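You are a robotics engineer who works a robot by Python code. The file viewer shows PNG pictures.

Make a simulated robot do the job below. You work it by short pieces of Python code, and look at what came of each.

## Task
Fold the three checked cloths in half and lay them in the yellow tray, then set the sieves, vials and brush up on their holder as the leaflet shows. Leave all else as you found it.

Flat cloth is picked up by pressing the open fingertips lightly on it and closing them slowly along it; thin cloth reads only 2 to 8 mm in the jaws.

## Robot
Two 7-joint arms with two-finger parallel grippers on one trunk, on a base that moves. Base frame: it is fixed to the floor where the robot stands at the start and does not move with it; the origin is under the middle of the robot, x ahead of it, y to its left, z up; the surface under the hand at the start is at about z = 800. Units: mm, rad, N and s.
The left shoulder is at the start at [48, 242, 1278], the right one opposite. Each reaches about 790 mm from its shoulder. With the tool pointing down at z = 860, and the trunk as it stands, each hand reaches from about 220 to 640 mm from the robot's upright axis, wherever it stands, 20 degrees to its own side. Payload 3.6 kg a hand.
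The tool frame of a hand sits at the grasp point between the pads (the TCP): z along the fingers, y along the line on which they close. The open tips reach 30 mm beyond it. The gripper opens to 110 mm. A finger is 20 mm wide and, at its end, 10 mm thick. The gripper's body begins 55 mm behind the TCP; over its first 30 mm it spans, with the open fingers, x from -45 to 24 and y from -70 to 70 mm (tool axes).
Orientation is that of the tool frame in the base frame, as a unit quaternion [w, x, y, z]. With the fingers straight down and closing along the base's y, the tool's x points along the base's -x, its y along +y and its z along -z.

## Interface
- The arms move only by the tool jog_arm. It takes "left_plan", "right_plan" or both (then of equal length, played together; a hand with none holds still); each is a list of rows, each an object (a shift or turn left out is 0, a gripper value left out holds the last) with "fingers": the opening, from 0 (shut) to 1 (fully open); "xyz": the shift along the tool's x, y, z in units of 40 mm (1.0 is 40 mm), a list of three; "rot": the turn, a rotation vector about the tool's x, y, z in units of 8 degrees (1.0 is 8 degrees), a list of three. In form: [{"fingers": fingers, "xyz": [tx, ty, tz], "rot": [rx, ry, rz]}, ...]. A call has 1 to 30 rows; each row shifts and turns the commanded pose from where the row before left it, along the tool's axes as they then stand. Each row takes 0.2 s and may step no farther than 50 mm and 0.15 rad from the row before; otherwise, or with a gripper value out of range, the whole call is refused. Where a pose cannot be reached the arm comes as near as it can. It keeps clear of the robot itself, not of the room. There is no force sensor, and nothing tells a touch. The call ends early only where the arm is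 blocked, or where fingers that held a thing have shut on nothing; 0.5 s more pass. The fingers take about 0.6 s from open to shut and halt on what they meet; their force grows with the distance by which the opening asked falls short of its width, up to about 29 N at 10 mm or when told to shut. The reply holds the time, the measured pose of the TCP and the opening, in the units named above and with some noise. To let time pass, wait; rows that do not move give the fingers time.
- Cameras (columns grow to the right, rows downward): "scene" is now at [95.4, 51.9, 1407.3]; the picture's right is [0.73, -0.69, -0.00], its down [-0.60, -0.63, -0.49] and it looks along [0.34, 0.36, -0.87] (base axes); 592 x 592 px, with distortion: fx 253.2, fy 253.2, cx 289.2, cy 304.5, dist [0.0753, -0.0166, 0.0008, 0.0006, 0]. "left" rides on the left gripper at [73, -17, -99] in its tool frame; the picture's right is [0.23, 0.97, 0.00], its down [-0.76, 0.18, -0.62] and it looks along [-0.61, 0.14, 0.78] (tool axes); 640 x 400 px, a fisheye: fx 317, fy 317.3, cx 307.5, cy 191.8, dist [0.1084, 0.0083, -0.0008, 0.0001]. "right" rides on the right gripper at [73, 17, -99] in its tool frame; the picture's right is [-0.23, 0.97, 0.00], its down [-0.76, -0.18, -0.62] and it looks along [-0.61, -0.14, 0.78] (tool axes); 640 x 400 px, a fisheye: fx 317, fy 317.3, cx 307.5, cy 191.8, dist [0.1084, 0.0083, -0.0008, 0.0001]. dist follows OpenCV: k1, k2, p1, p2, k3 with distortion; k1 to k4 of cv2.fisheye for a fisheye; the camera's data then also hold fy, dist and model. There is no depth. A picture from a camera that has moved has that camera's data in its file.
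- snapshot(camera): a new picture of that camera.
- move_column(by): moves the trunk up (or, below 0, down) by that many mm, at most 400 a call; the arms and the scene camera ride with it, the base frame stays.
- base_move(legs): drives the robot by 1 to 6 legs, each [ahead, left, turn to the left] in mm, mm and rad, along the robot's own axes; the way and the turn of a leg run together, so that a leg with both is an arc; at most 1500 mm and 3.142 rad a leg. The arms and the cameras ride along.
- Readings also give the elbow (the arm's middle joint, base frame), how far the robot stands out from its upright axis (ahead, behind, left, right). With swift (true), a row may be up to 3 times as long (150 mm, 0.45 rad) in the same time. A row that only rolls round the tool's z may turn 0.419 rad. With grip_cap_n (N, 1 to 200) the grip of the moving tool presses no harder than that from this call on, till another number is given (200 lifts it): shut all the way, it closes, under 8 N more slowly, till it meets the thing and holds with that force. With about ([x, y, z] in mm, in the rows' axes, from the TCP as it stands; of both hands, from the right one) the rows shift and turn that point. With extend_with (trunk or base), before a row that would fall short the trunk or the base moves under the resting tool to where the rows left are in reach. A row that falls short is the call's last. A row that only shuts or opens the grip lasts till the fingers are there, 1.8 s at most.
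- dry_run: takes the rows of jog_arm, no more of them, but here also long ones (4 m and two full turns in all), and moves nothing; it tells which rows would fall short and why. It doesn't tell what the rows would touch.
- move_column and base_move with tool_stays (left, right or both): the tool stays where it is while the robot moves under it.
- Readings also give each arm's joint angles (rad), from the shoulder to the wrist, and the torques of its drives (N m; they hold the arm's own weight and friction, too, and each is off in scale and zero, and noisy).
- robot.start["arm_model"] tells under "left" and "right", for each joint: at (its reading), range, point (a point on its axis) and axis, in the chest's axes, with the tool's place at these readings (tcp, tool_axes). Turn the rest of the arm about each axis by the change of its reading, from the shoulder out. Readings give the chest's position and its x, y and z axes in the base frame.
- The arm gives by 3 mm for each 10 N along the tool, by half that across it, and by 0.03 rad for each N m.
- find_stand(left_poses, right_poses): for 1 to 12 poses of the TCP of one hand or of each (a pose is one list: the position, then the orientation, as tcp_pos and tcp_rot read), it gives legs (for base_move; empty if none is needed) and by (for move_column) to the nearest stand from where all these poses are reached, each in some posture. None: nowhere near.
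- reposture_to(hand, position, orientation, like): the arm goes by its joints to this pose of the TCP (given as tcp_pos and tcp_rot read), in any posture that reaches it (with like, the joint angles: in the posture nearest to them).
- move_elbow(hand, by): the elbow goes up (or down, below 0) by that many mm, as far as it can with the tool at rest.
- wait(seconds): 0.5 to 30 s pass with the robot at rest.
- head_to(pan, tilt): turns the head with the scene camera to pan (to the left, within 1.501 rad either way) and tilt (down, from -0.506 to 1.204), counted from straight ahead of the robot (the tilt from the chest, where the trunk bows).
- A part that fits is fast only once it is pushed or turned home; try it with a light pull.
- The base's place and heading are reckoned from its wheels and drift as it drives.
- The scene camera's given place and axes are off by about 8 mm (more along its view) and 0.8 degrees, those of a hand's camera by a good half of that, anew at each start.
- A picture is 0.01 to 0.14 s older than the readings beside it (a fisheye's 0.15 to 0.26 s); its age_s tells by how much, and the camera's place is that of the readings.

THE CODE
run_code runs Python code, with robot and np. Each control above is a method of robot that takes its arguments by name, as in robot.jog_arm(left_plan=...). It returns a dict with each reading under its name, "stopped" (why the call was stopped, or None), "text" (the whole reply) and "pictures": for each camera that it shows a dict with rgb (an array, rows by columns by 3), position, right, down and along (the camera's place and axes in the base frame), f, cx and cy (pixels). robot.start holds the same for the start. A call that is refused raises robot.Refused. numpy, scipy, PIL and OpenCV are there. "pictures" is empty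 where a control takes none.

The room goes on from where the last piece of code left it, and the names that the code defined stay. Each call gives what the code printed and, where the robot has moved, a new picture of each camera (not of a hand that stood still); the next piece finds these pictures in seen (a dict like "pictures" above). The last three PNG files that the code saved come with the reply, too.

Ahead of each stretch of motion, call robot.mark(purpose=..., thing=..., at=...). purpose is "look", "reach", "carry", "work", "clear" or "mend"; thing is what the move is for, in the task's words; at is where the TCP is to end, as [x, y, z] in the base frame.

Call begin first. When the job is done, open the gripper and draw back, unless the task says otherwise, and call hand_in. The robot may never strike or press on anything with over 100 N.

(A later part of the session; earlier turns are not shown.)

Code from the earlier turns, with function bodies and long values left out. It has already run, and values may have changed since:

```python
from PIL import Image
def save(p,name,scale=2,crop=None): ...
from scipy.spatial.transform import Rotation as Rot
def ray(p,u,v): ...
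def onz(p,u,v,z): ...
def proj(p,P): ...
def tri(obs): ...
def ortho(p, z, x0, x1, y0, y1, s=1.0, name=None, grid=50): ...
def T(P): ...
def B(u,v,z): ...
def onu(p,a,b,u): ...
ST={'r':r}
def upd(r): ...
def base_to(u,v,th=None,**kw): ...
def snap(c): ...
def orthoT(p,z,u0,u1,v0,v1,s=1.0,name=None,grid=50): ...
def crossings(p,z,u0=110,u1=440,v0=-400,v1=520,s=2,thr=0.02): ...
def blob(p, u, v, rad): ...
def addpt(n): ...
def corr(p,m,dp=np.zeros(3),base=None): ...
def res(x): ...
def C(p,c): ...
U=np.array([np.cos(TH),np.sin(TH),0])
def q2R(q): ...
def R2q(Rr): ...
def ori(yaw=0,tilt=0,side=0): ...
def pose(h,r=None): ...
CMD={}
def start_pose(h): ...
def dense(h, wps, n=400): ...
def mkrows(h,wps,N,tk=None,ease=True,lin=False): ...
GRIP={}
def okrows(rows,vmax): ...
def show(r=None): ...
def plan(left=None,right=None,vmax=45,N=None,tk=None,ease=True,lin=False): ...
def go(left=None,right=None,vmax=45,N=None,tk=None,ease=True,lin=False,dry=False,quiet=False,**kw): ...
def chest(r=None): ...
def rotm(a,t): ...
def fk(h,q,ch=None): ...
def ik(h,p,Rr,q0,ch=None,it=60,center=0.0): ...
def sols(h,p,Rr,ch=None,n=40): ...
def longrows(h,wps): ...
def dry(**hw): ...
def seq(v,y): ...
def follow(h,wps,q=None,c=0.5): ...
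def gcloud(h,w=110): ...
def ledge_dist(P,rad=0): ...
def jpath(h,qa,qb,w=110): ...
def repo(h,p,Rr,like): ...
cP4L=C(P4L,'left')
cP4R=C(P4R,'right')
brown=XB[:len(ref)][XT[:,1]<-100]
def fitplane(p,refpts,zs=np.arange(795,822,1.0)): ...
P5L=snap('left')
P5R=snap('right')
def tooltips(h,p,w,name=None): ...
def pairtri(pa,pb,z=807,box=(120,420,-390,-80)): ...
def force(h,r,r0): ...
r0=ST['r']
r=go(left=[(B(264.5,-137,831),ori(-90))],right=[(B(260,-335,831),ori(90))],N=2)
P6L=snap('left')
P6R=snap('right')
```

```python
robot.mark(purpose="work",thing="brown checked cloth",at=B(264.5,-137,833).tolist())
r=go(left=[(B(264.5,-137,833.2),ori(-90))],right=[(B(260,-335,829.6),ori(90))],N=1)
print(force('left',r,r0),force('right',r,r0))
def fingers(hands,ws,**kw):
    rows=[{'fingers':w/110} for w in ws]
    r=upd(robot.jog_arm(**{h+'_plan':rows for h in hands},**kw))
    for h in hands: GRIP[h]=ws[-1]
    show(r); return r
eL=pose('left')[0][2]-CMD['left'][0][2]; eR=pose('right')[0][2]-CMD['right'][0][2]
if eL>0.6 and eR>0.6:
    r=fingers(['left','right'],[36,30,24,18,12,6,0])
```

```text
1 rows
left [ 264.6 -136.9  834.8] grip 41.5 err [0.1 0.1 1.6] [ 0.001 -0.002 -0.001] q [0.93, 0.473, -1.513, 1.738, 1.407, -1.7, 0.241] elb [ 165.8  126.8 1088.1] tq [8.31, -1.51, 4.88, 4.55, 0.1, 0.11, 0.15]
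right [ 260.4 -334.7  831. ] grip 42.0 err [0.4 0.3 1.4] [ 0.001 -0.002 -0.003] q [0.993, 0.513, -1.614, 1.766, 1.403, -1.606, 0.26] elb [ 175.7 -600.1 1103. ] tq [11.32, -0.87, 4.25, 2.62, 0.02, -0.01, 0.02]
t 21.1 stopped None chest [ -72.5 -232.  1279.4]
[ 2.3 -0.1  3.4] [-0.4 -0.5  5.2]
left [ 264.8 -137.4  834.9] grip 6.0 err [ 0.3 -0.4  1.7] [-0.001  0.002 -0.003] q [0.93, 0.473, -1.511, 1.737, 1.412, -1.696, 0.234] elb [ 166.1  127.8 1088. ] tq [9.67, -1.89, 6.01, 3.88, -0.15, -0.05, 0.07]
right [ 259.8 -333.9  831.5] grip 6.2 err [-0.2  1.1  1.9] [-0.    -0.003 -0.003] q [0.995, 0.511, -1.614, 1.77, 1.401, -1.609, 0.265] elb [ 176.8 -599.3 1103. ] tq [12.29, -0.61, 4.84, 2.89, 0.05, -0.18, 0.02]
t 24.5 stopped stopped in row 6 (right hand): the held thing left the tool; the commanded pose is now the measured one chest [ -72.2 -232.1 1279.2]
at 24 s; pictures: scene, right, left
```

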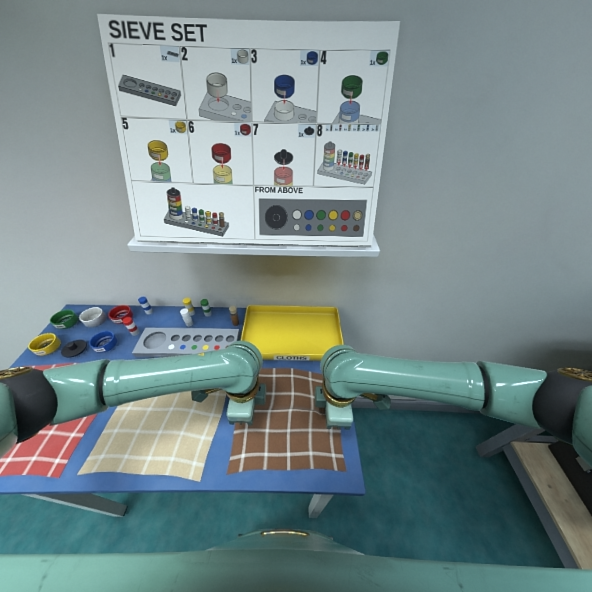

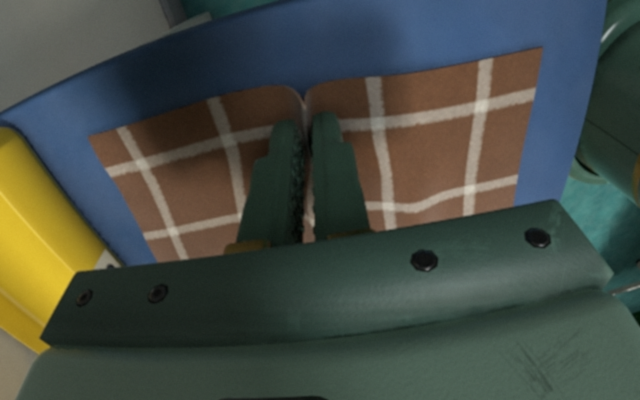

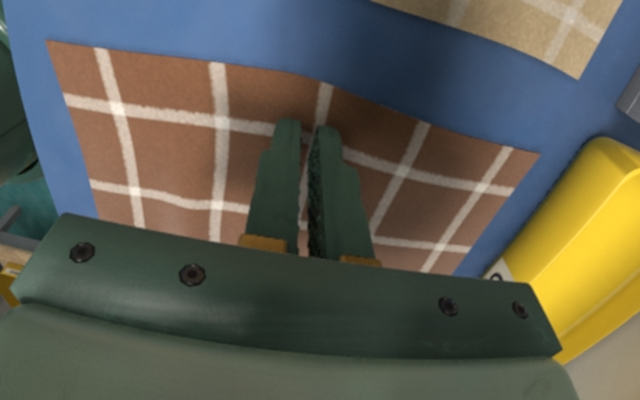

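```python
P7L=snap('left');P7R=snap('right');P7=snap('scene')
a=P7L['rgb'][50:280,190:430];b=P7R['rgb'][50:280,190:430]
save(np.hstack([a,b]),'a.png',3)
orthoT(C(P7,'scene'),806,110,430,-400,-70,2.5,'b.png')
a=orthoT(C(P7L,'left'),806,110,430,-390,-70,2);b=orthoT(C(P7R,'right'),803,110,430,-390,-70,2)
Image.fromarray(np.hstack([a,b])).save('c.png')
```

```text
at 24 s; pictures: a.png, b.png, c.png
```

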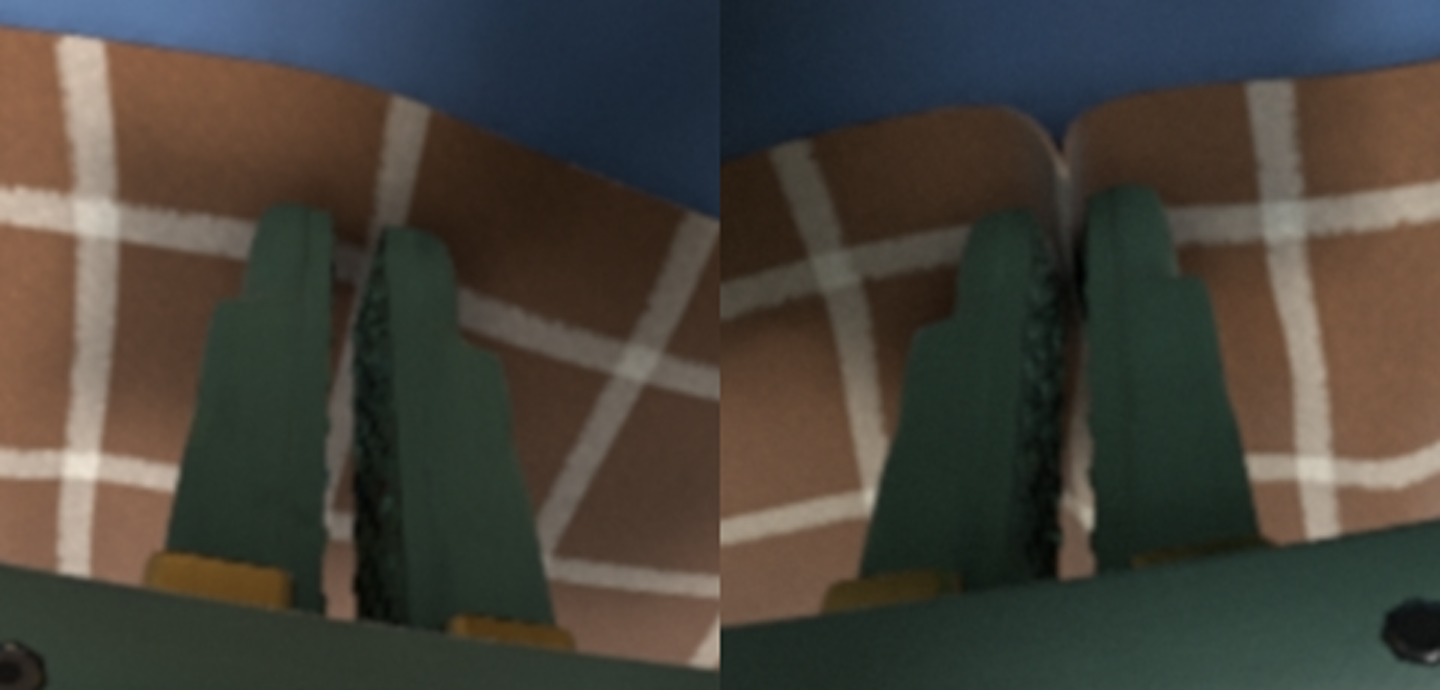

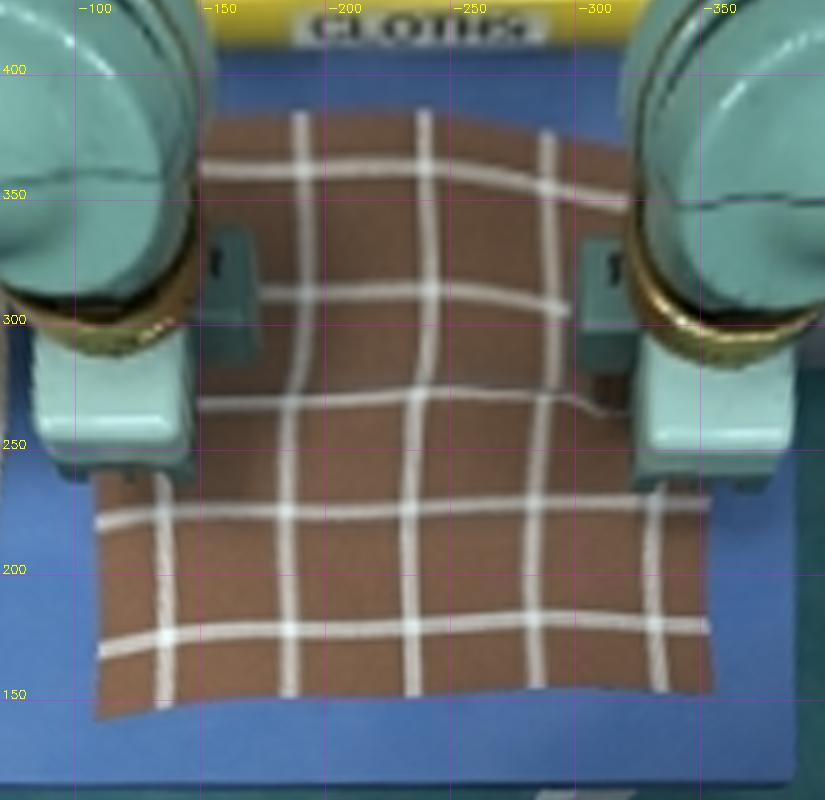

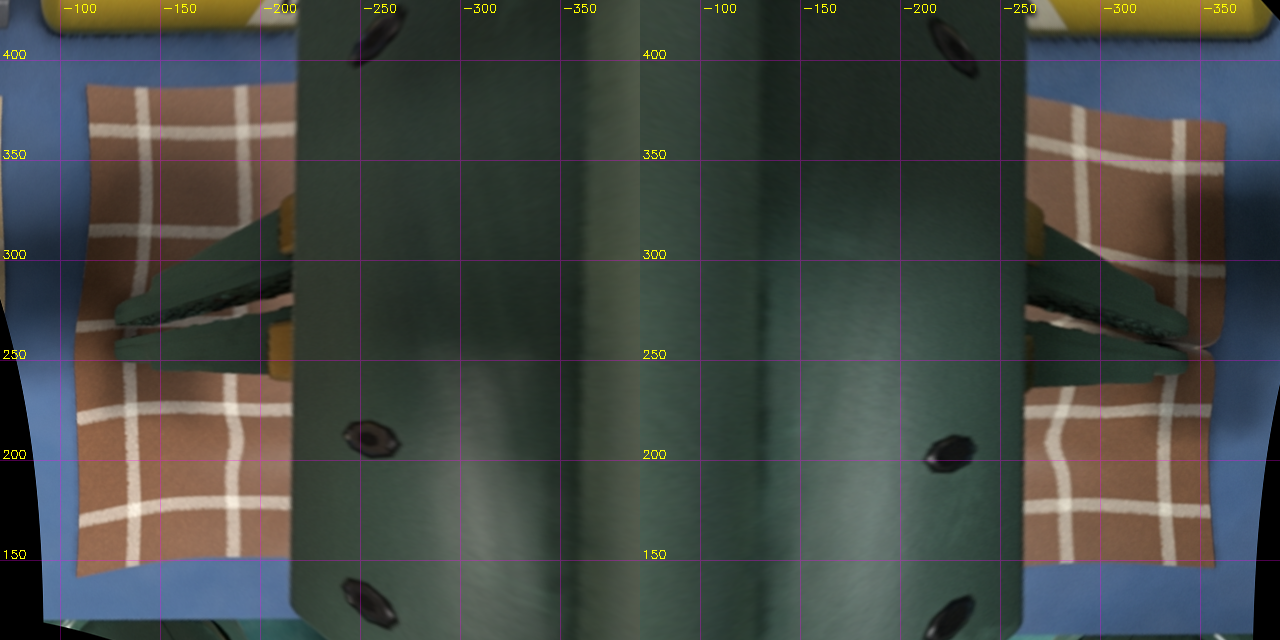

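```python
CMD.clear(); GRIP.update(left=6,right=6)
robot.mark(purpose="mend",thing="brown checked cloth",at=B(265,-135,833).tolist())
pR,RR=pose('right')
r=go(left=[(B(265,-136,842),ori(-90),6),(B(265,-135,843),ori(-90),58),(B(265,-135,832.7),ori(-90),58)],right=[(pR,RR,0),(pR,RR,0),(pR,RR,0)],N=7,tk=[1/7,4/7,1],ease=False)
print(force('left',r,r0))
P8L=snap('left')
r=fingers(['left'],[54,50,46,41,36,30,24,18,12,0])
```

```text
7 rows
left [ 265.7 -134.8  834.9] grip 58.1 err [0.7 0.2 2.2] [-0.003  0.    -0.003] q [0.93, 0.48, -1.51, 1.737, 1.41, -1.693, 0.227] elb [ 164.3  129.2 1088.1] tq [8.08, -1.99, 5.48, 3.1, -0.18, 0.08, 0.1]
right [ 260.3 -333.9  832. ] grip 2.4 err [ 0.5 -0.   0.5] [-0.    -0.003  0.   ] q [0.995, 0.511, -1.614, 1.77, 1.401, -1.609, 0.264] elb [ 176.8 -599.3 1103. ] tq [12.0, -1.1, 4.66, 3.2, 0.12, -0.06, 0.04]
t 26.2 stopped None chest [ -72.4 -232.1 1279.4]
[-2.1  2.7  9.5]
left [ 266.1 -135.3  834.9] grip 5.0 err [ 1.1 -0.3  2.2] [-0.002 -0.004 -0.001] q [0.93, 0.478, -1.51, 1.738, 1.407, -1.693, 0.23] elb [ 165.4  128.9 1087.9] tq [8.02, -1.42, 4.5, 3.63, 0.07, 0.05, 0.13]
right [ 260.3 -333.9  831.9] grip 2.4 err [ 0.5 -0.   0.4] [-0.    -0.003  0.   ] q [0.995, 0.511, -1.614, 1.77, 1.401, -1.609, 0.265] elb [ 176.8 -599.3 1103. ] tq [11.92, -0.58, 4.53, 3.25, 0.24, -0.12, 0.07]
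t 34.8 stopped None chest [ -72.4 -232.2 1279.3]
at 35 s; pictures: scene, right
```

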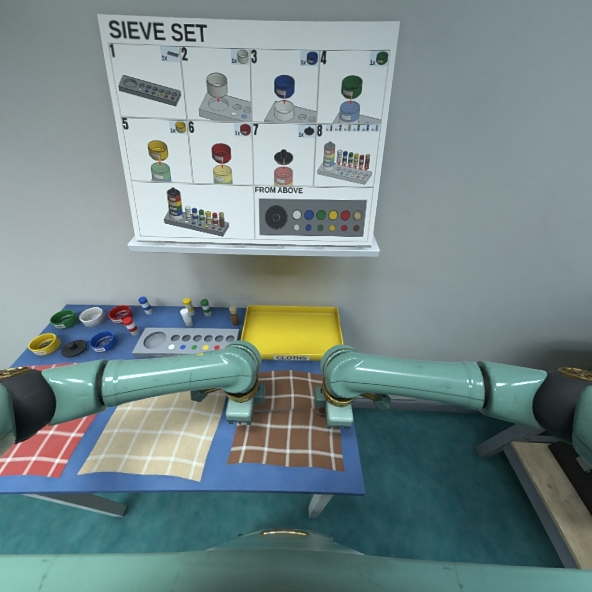

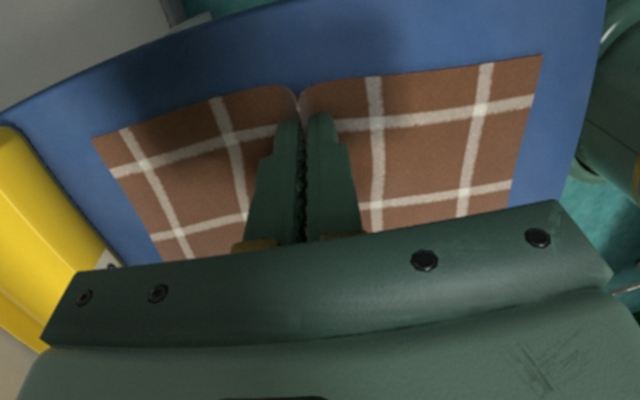

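```python
def look3(zl=806,zr=803,box=(110,430,-390,-70)):
    global PL,PR,PS
    PL=snap('left');PR=snap('right');PS=snap('scene')
    save(np.hstack([PL['rgb'],PR['rgb']]),'a.png',1.2)
    orthoT(C(PS,'scene'),806,*box,2.5,'b.png')
    a=orthoT(C(PL,'left'),zl,*box,2);b=orthoT(C(PR,'right'),zr,*box,2)
    Image.fromarray(np.hstack([a,b])).save('c.png')
look3()
```

```text
at 35 s; pictures: a.png, b.png, c.png
```

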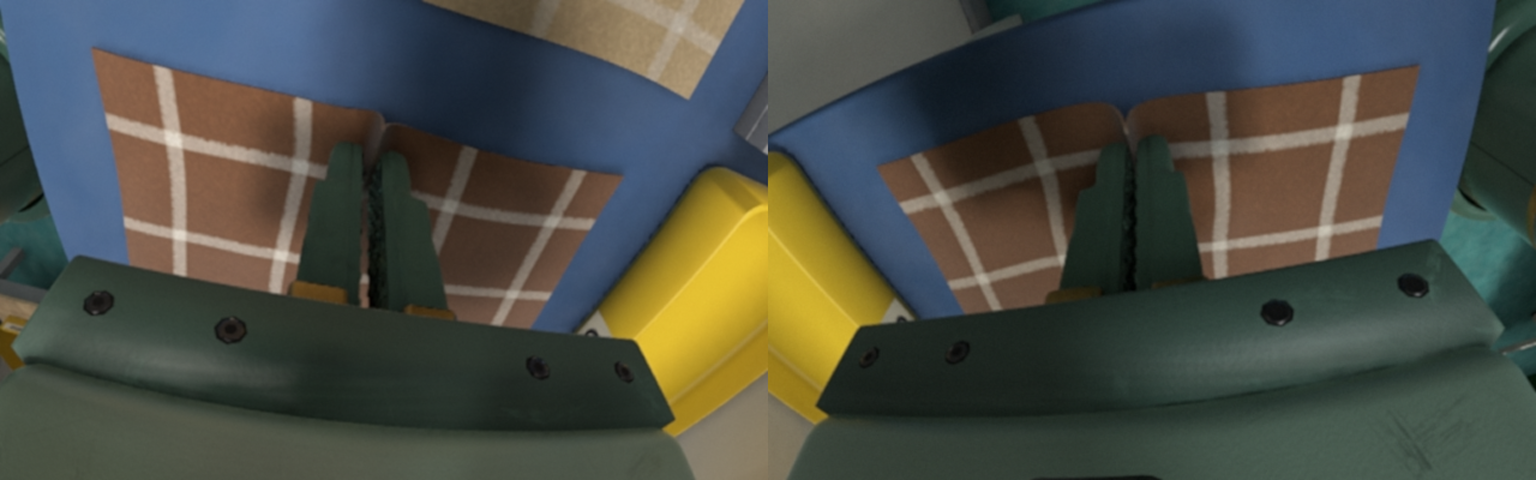

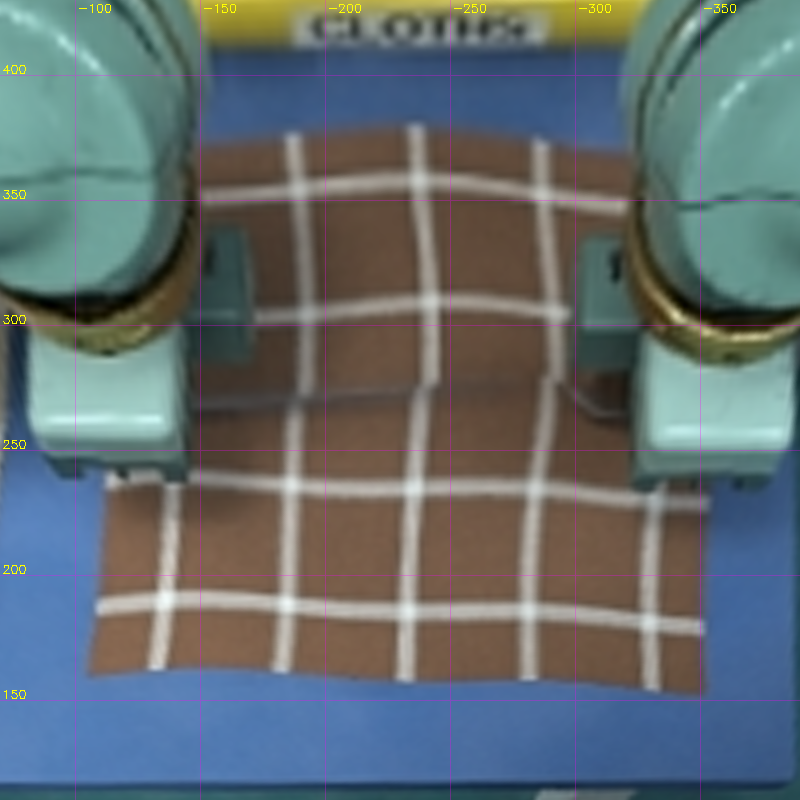

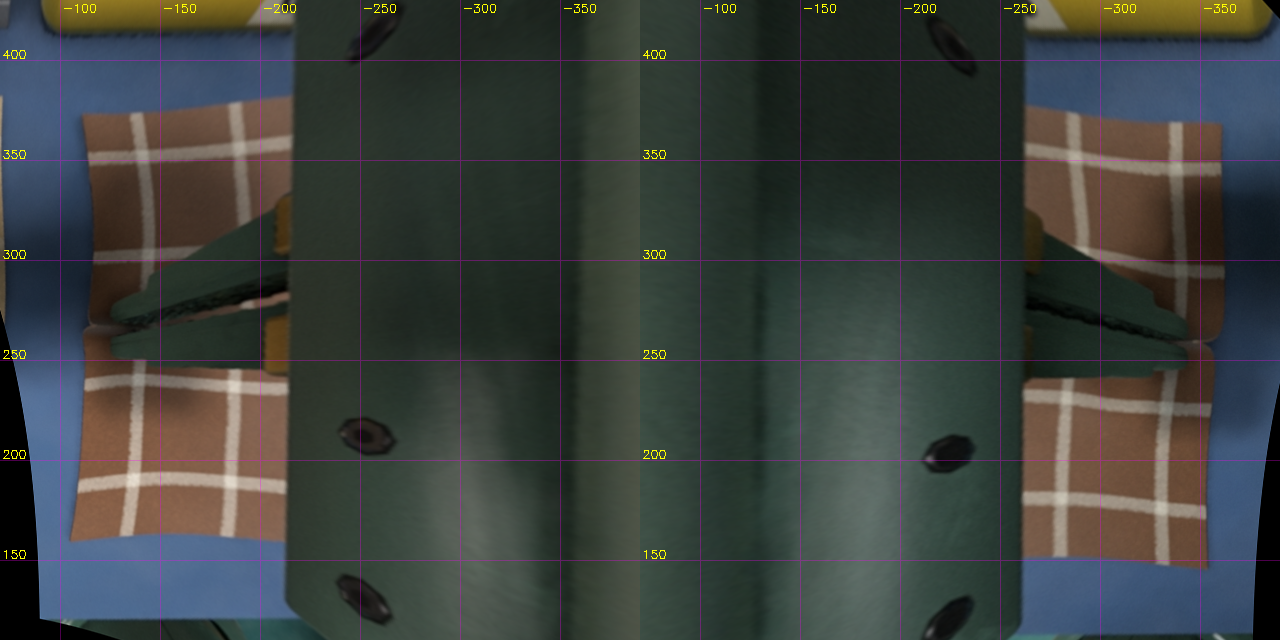

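```python
orthoT(C(PS,'scene'),838,380,630,-420,-50,3,'a.png')
def tip(u,v,z,yaw,tilt=0,g=None,side=0):
    Rr=ori(yaw,tilt,side); return (B(u,v,z)-Rr.apply([0,0,30.]),Rr,g)
def both(pts,vl,vr,dzr=0):
    return dict(left=[tip(u,vl+dv,z,-90,t,g) for u,z,t,dv,g in pts],right=[tip(u,vr+dv,z+dzr,90,t,g) for u,z,t,dv,g in pts])
def clearance(h,wps,**kw):
    out=plan(**{h:wps},**kw)[h][0]; p,Rr=start_pose(h); d=[]
    for row in out:
        p=p+Rr.apply(np.array(row['xyz'])*40); Rr=Rr*Rot.from_rotvec(np.array(row['rot'])*np.radians(8))
        G=p+Rr.apply(gcloud(h,20)); w=p+Rr.apply([0,0,-190.])
        d.append((ledge_dist(G),ledge_dist(w,75),608-(G@U).max()))
    return np.min(d,0).round()
W=both([(268,880,2,0,None),(305,950,15,0,None),(410,962,42,-2,None),(562,935,55,-3,None)],-135.3,-333.9)
print(clearance('left',W['left']))
go(**W,vmax=30,dry=True);
```

```text
[47. 19. 35.]
21 rows: every row is in reach
at 35 s; pictures: scene, a.png
```

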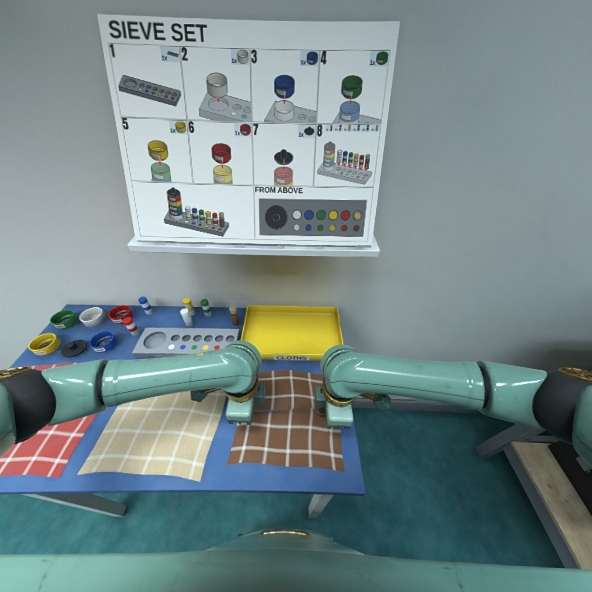

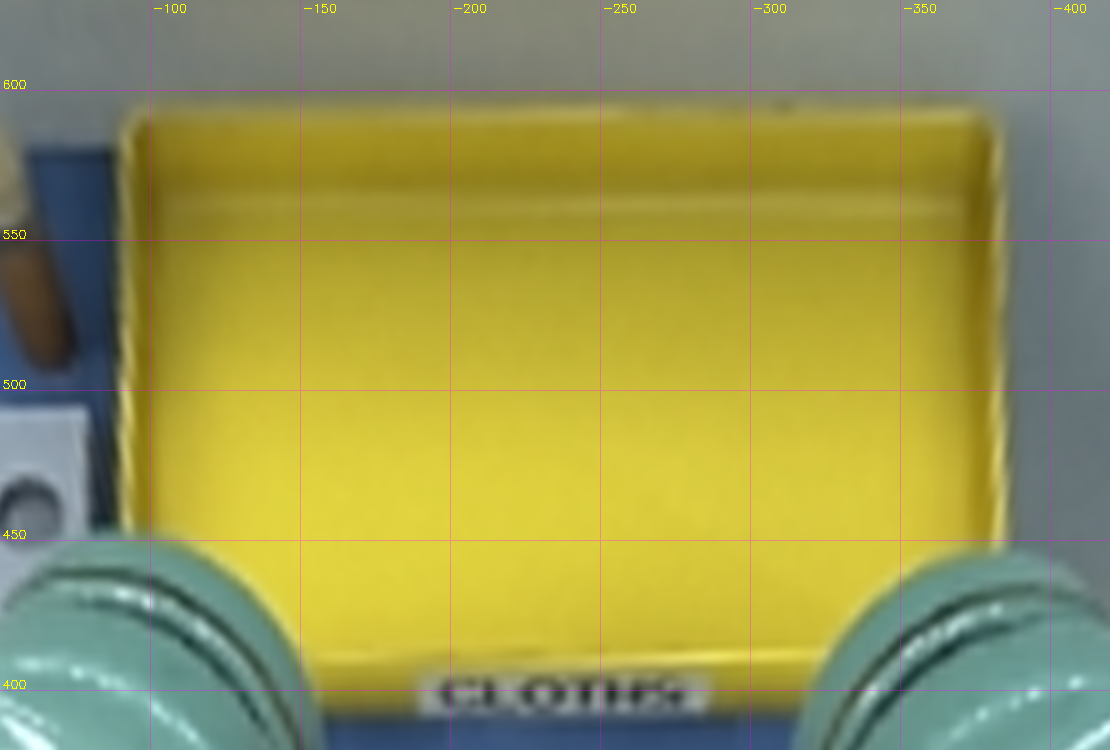

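```python
CMD.clear()
W=both([(266,870,0,0,None),(285,935,10,0,None),(340,960,32,-1,None)],-135.3,-333.9)
robot.mark(purpose="work",thing="brown checked cloth",at=W['left'][-1][0].tolist())
r=go(**W,vmax=22)
def look2(k=1.2,crop=(150,250,450,500),ks=3.5):
    global PL,PR,PS
    PL=snap('left');PR=snap('right');PS=snap('scene')
    save(PS,'b.png',ks,crop)
look2()
```

```text
18 rows
left [ 323.6 -135.5  983. ] grip 2.4 err [-0.5  0.8 -2.4] [-0.004  0.006  0.002] q [1.161, 0.56, -1.529, 2.14, 1.182, -1.939, 0.6] elb [ 193.   152.4 1147.9] tq [10.01, -1.53, 7.06, 3.2, -0.46, -0.26, 0.08]
right [ 324.2 -334.3  984.3] grip 2.4 err [ 0.1  0.6 -1.1] [ 0.002  0.002 -0.001] q [1.246, 0.593, -1.62, 2.162, 1.183, -1.878, 0.639] elb [ 202.6 -622.5 1169. ] tq [13.0, -0.15, 5.76, 3.11, -0.5, -0.52, 0.08]
t 38.9 stopped None chest [ -71.6 -232.1 1279.1]
at 40 s; pictures: scene, right, left, b.png
```

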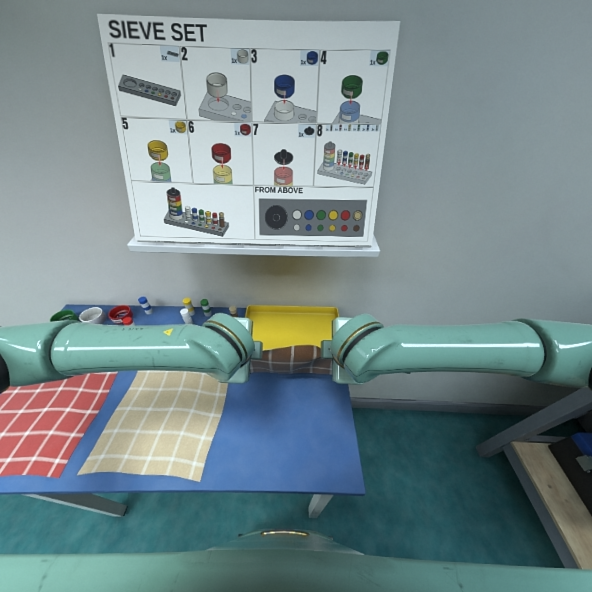

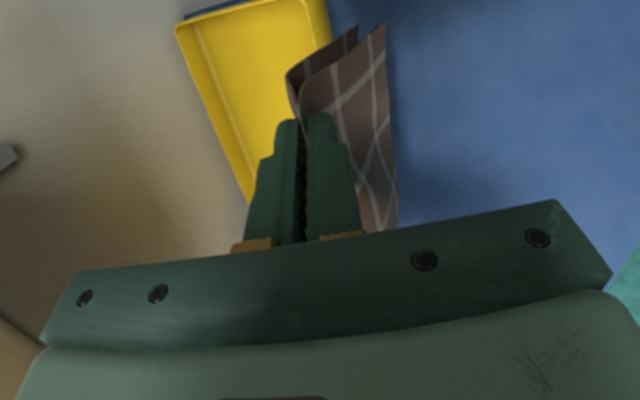

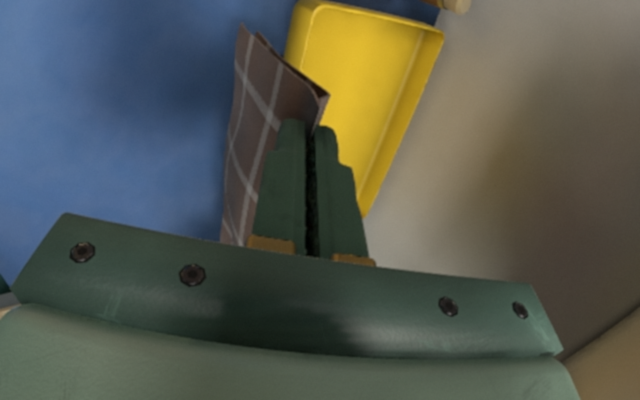

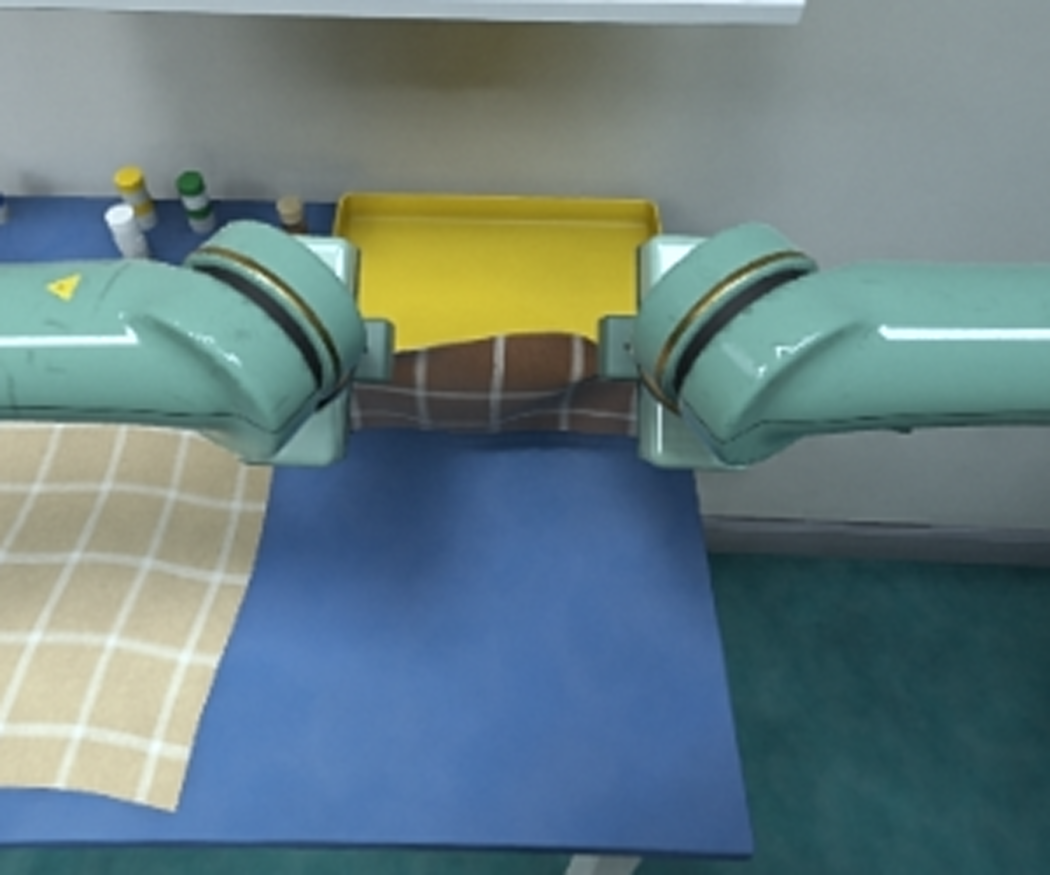

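```python
for z in (850,860):
    print([T(onz(C(PR,'right'),*q,z)) for q in [(386,23),(358,27)]],[T(onz(C(PL,'left'),*q,z)) for q in [(242,25),(257,33)]])
W=both([(430,958,50,-2,None),(555,932,60,-3,None)],-135.3,-333.9)
print(clearance('left',W['left']))
robot.mark(purpose="carry",thing="brown checked cloth",at=W['left'][-1][0].tolist())
r=go(**W,vmax=25)
look2()
for z in (820,830):
    pass
```

```text
[array([ 335.6, -358.2,  850. ]), array([ 356.5, -356.8,  850. ])] [array([ 347.3, -110.2,  850. ]), array([ 359.3, -115. ,  850. ])]
[array([ 331.8, -360.4,  860. ]), array([ 351.7, -359. ,  860. ])] [array([ 342.9, -108. ,  860. ]), array([ 354.4, -112.6,  860. ])]
[62. 45. 43.]
11 rows
left [ 528.6 -137.   943.5] grip 2.4 err [-0.4  1.3 -3.5] [-0.     0.003 -0.002] q [1.18, 0.347, -1.653, 1.361, 0.358, -1.18, 0.379] elb [ 215.    89.9 1139.1] tq [13.31, -1.9, 7.22, 2.88, -0.53, -0.44, 0.12]
right [ 528.7 -336.5  945.4] grip 2.4 err [-0.3  0.4 -1.6] [-0.002  0.     0.   ] q [1.222, 0.389, -1.714, 1.4, 0.374, -1.183, 0.431] elb [ 221.1 -563.1 1149.9] tq [16.86, -1.2, 6.24, 2.19, -0.53, -0.57, 0.07]
t 42.3 stopped None chest [ -71.8 -232.2 1279.1]
at 44 s; pictures: scene, right, left, b.png
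```

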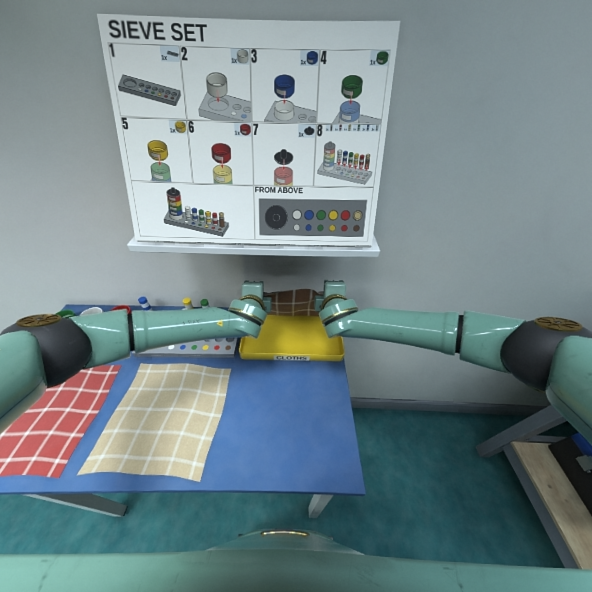

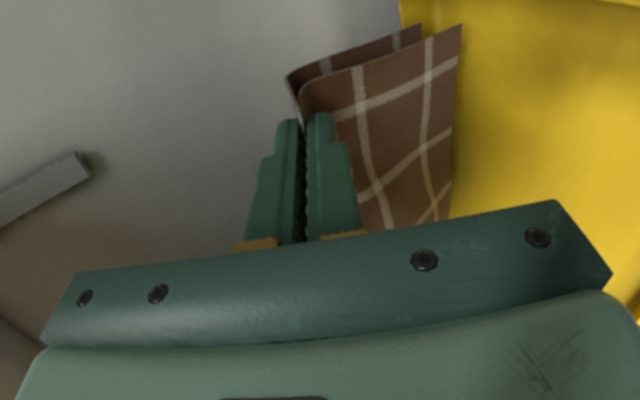

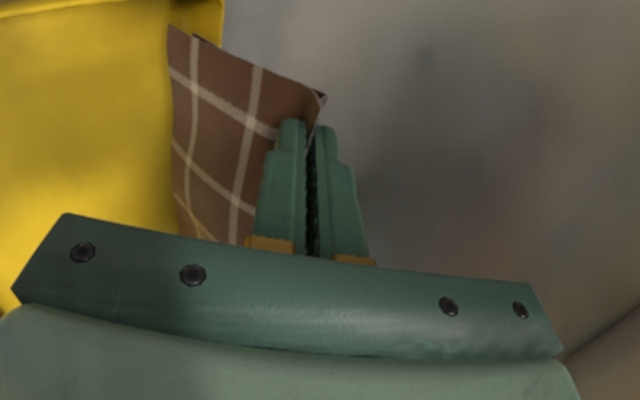

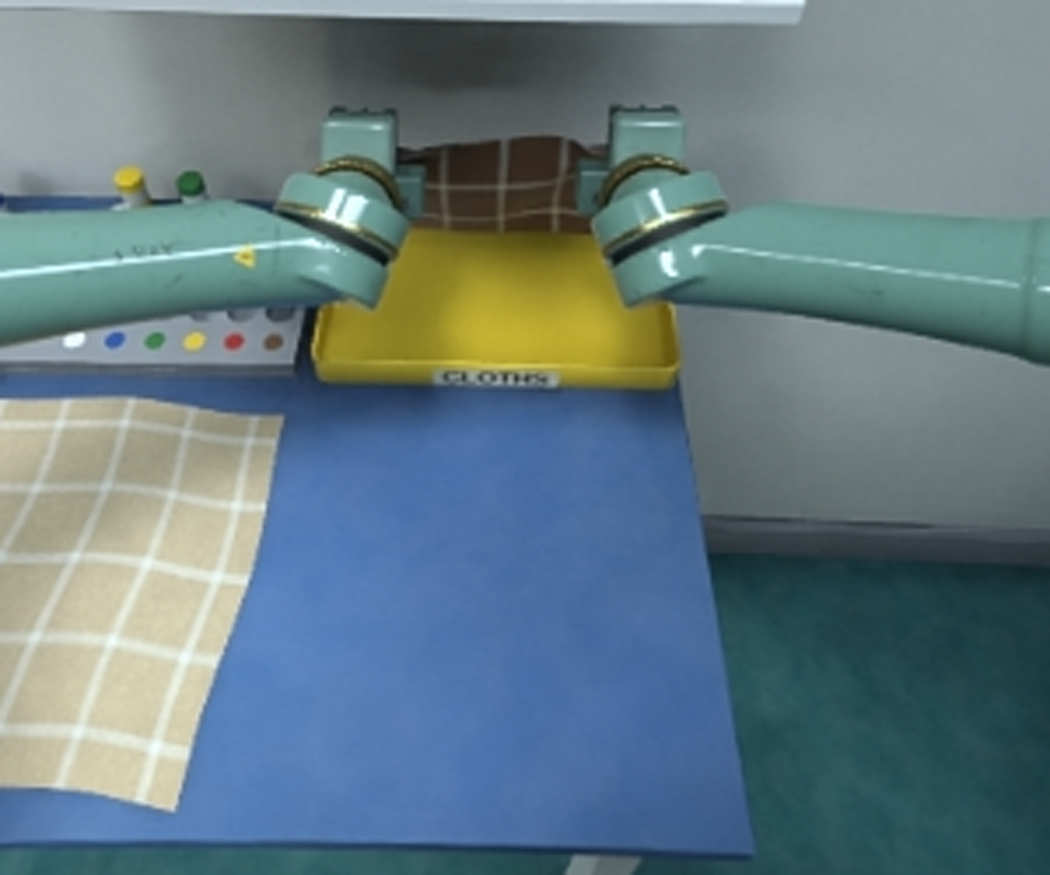

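```python
for z in (820,830,840):
    print([T(onz(C(PR,'right'),*q,z)) for q in [(462,23),(421,23)]],[T(onz(C(PL,'left'),*q,z)) for q in [(168,23),(193,33)]], T(onz(C(PS,'scene'),150+500/3.5,250+231/3.5,z)))
save(np.hstack([PL['rgb'][:220,120:400],PR['rgb'][:220,230:510]]),'a.png',2.5)
```

```text
[array([ 551.5, -362. ,  820. ]), array([ 583.5, -359.1,  820. ])] [array([ 564.6, -110.9,  820. ]), array([ 585.4, -119.2,  820. ])] [ 564.5 -241.2  820. ]
[array([ 544.1, -364.7,  830. ]), array([ 574.1, -362. ,  830. ])] [array([ 556.4, -108.1,  830. ]), array([ 575.8, -115.8,  830. ])] [ 555.7 -241.1  830. ]
[array([ 536.7, -367.5,  840. ]), array([ 564.7, -365. ,  840. ])] [array([ 548.2, -105.3,  840. ]), array([ 566.3, -112.5,  840. ])] [ 546.9 -241.   840. ]
at 44 s; pictures: a.png
```

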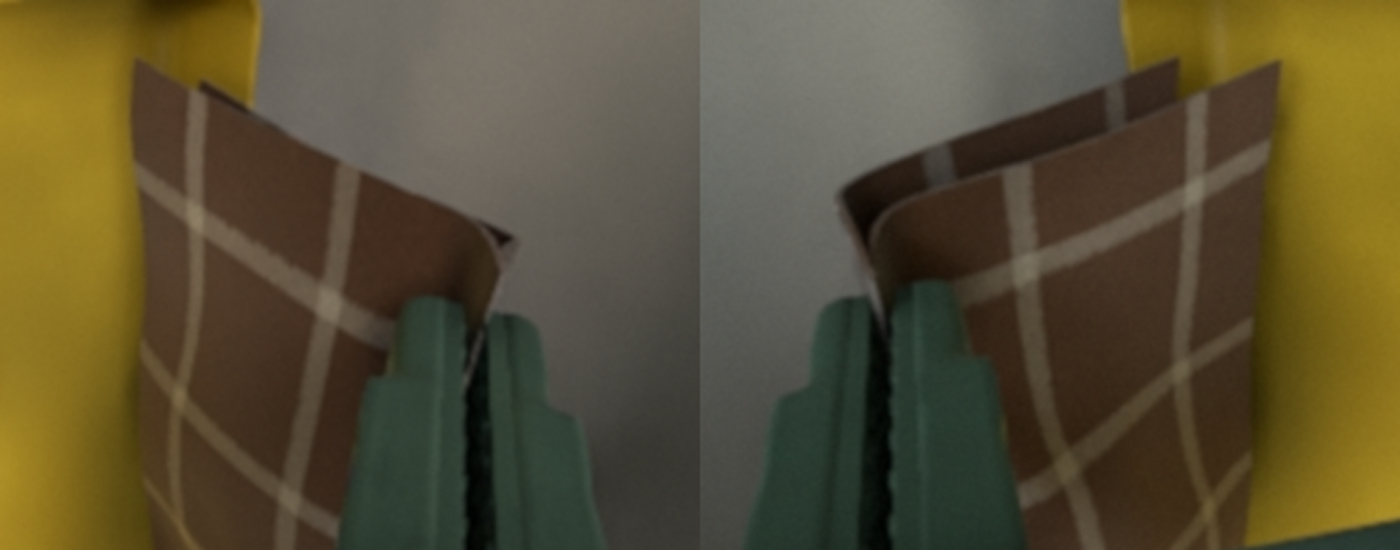

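```python
CMD.clear()
W=both([(562,921,60,0,None),(555,908,58,0,None),(530,899,52,0,None),(500,880,45,0,None),(475,856,38,0,None),(452,830,30,0,None)],-136.5,-335.5,dzr=-1)
robot.mark(purpose="carry",thing="brown checked cloth",at=W['left'][-1][0].tolist())
r=go(**W,vmax=16)
look2()
```

```text
13 rows
left [ 436.5 -136.9  855.6] grip 2.4 err [-0.5 -0.4 -0.4] [ 0.001  0.001 -0.001] q [1.131, 0.365, -1.662, 1.415, 0.923, -1.269, 0.148] elb [ 206.1   96.3 1125.9] tq [13.13, -2.4, 7.48, 2.66, -0.23, -0.16, 0.08]
right [ 436.8 -335.5  855.4] grip 2.4 err [-0.2 -0.   0.4] [-0.001  0.003  0.002] q [1.182, 0.4, -1.744, 1.443, 0.935, -1.223, 0.19] elb [ 214.  -566.8 1139. ] tq [16.34, -0.59, 5.89, 2.15, -0.31, -0.24, 0.03]
t 47.2 stopped None chest [ -71.8 -232.1 1279.1]
at 47 s; pictures: scene, right, left, b.png
```

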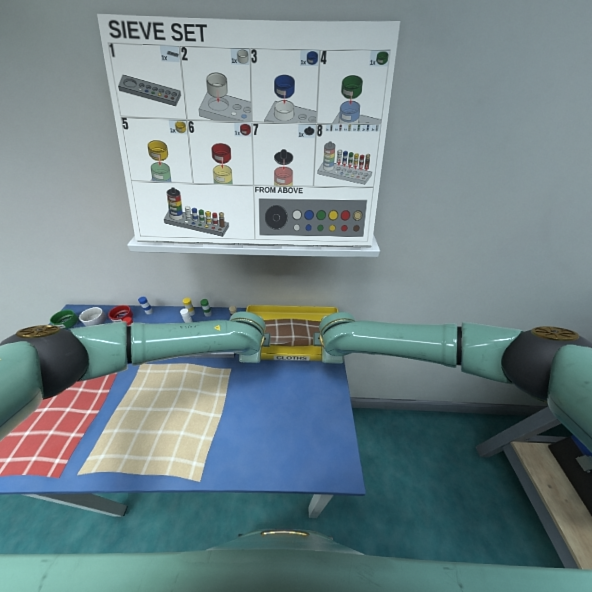

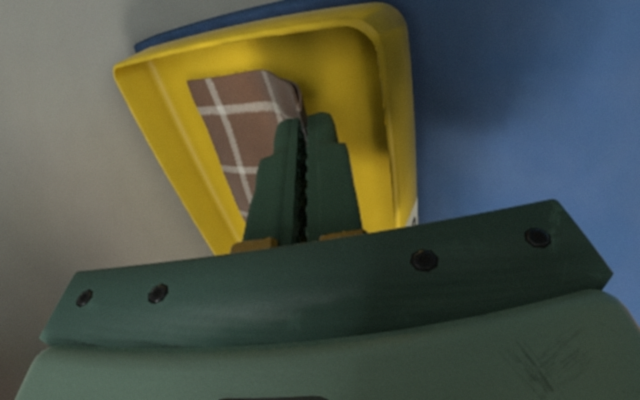

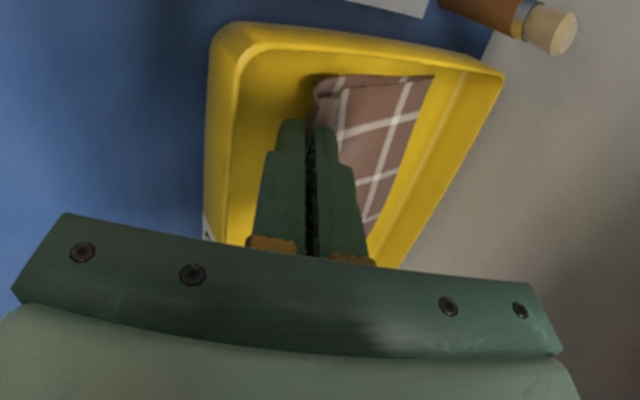

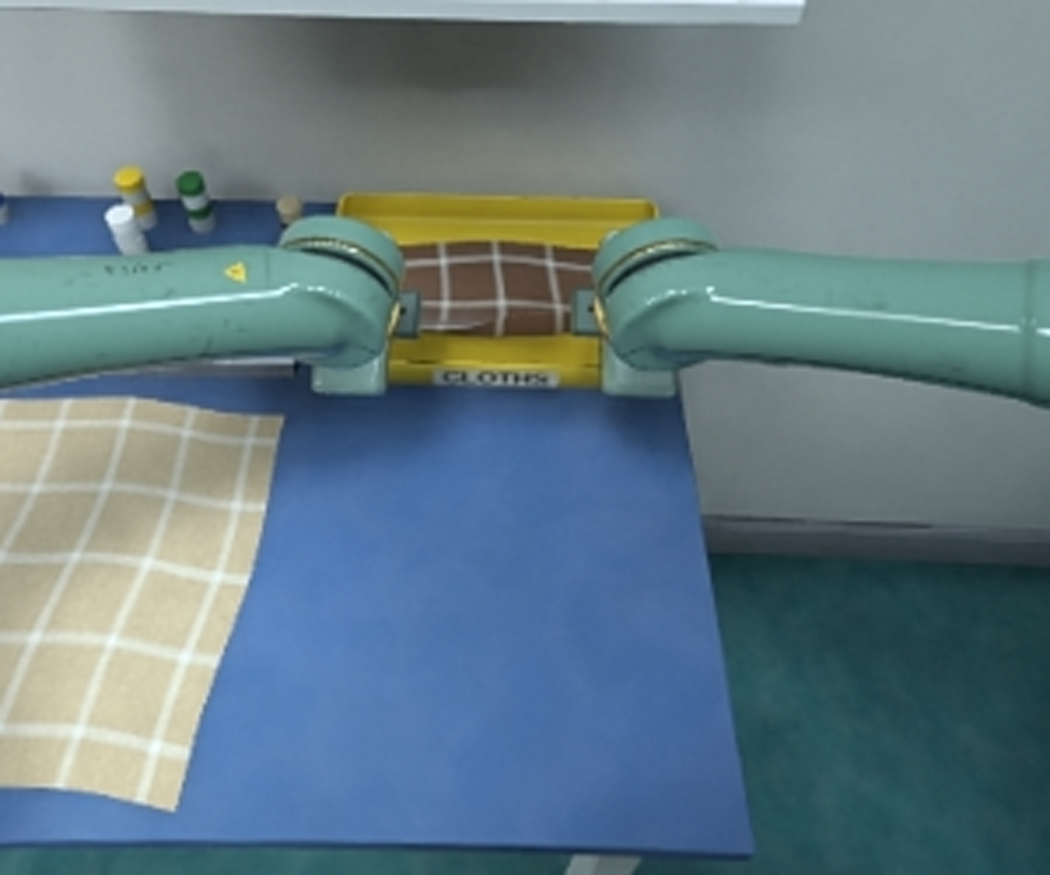

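```python
robot.mark(purpose="clear",thing="brown checked cloth",at=B(266,-136,925).tolist())
r=fingers(['left','right'],[16])
W=both([(438,850,28,0,18),(405,890,20,0,30),(266,895,0,0,58)],-136.5,-335.5)
r=go(**W,vmax=35,tk=[.2,.45,1])
look2()
orthoT(C(PS,'scene'),812,380,630,-420,-50,3,'a.png')
```

```text
left [ 437.3 -137.4  856.4] grip 16.3 err [ 0.3 -0.9  0.4] [ 0.001  0.001 -0.001] q [1.133, 0.365, -1.662, 1.414, 0.927, -1.269, 0.147] elb [ 206.9   94.8 1127. ] tq [12.63, -2.25, 7.25, 2.94, -0.31, -0.17, 0.12]
right [ 437.4 -335.4  855.7] grip 16.3 err [0.4 0.1 0.7] [-0.001  0.003  0.002] q [1.183, 0.4, -1.742, 1.442, 0.937, -1.223, 0.188] elb [ 215.  -567.  1140.2] tq [16.4, -1.58, 6.04, 2.01, -0.25, -0.23, 0.02]
t 47.8 stopped None chest [ -71.7 -232.1 1279.1]
8 rows
left [ 266.1 -137.7  924.8] grip 57.8 err [ 0.1 -1.2 -0.2] [-0.001 -0.006  0.004] q [1.279, 0.518, -1.691, 1.944, 1.669, -1.698, 0.422] elb [ 210.   141.3 1171.1] tq [11.33, -1.91, 7.64, 2.58, -0.04, 0.06, 0.09]
right [ 265.7 -335.9  925.7] grip 57.8 err [-0.3 -0.4  0.7] [-0.002 -0.004  0.002] q [1.353, 0.553, -1.777, 1.974, 1.663, -1.613, 0.405] elb [ 217.2 -611.5 1189.9] tq [13.54, 0.02, 6.33, 2.04, 0.18, -0.09, 0.05]
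t 49.9 stopped None chest [ -71.6 -232.1 1278.7]
at 50 s; pictures: scene, right, left, b.png, a.png
```

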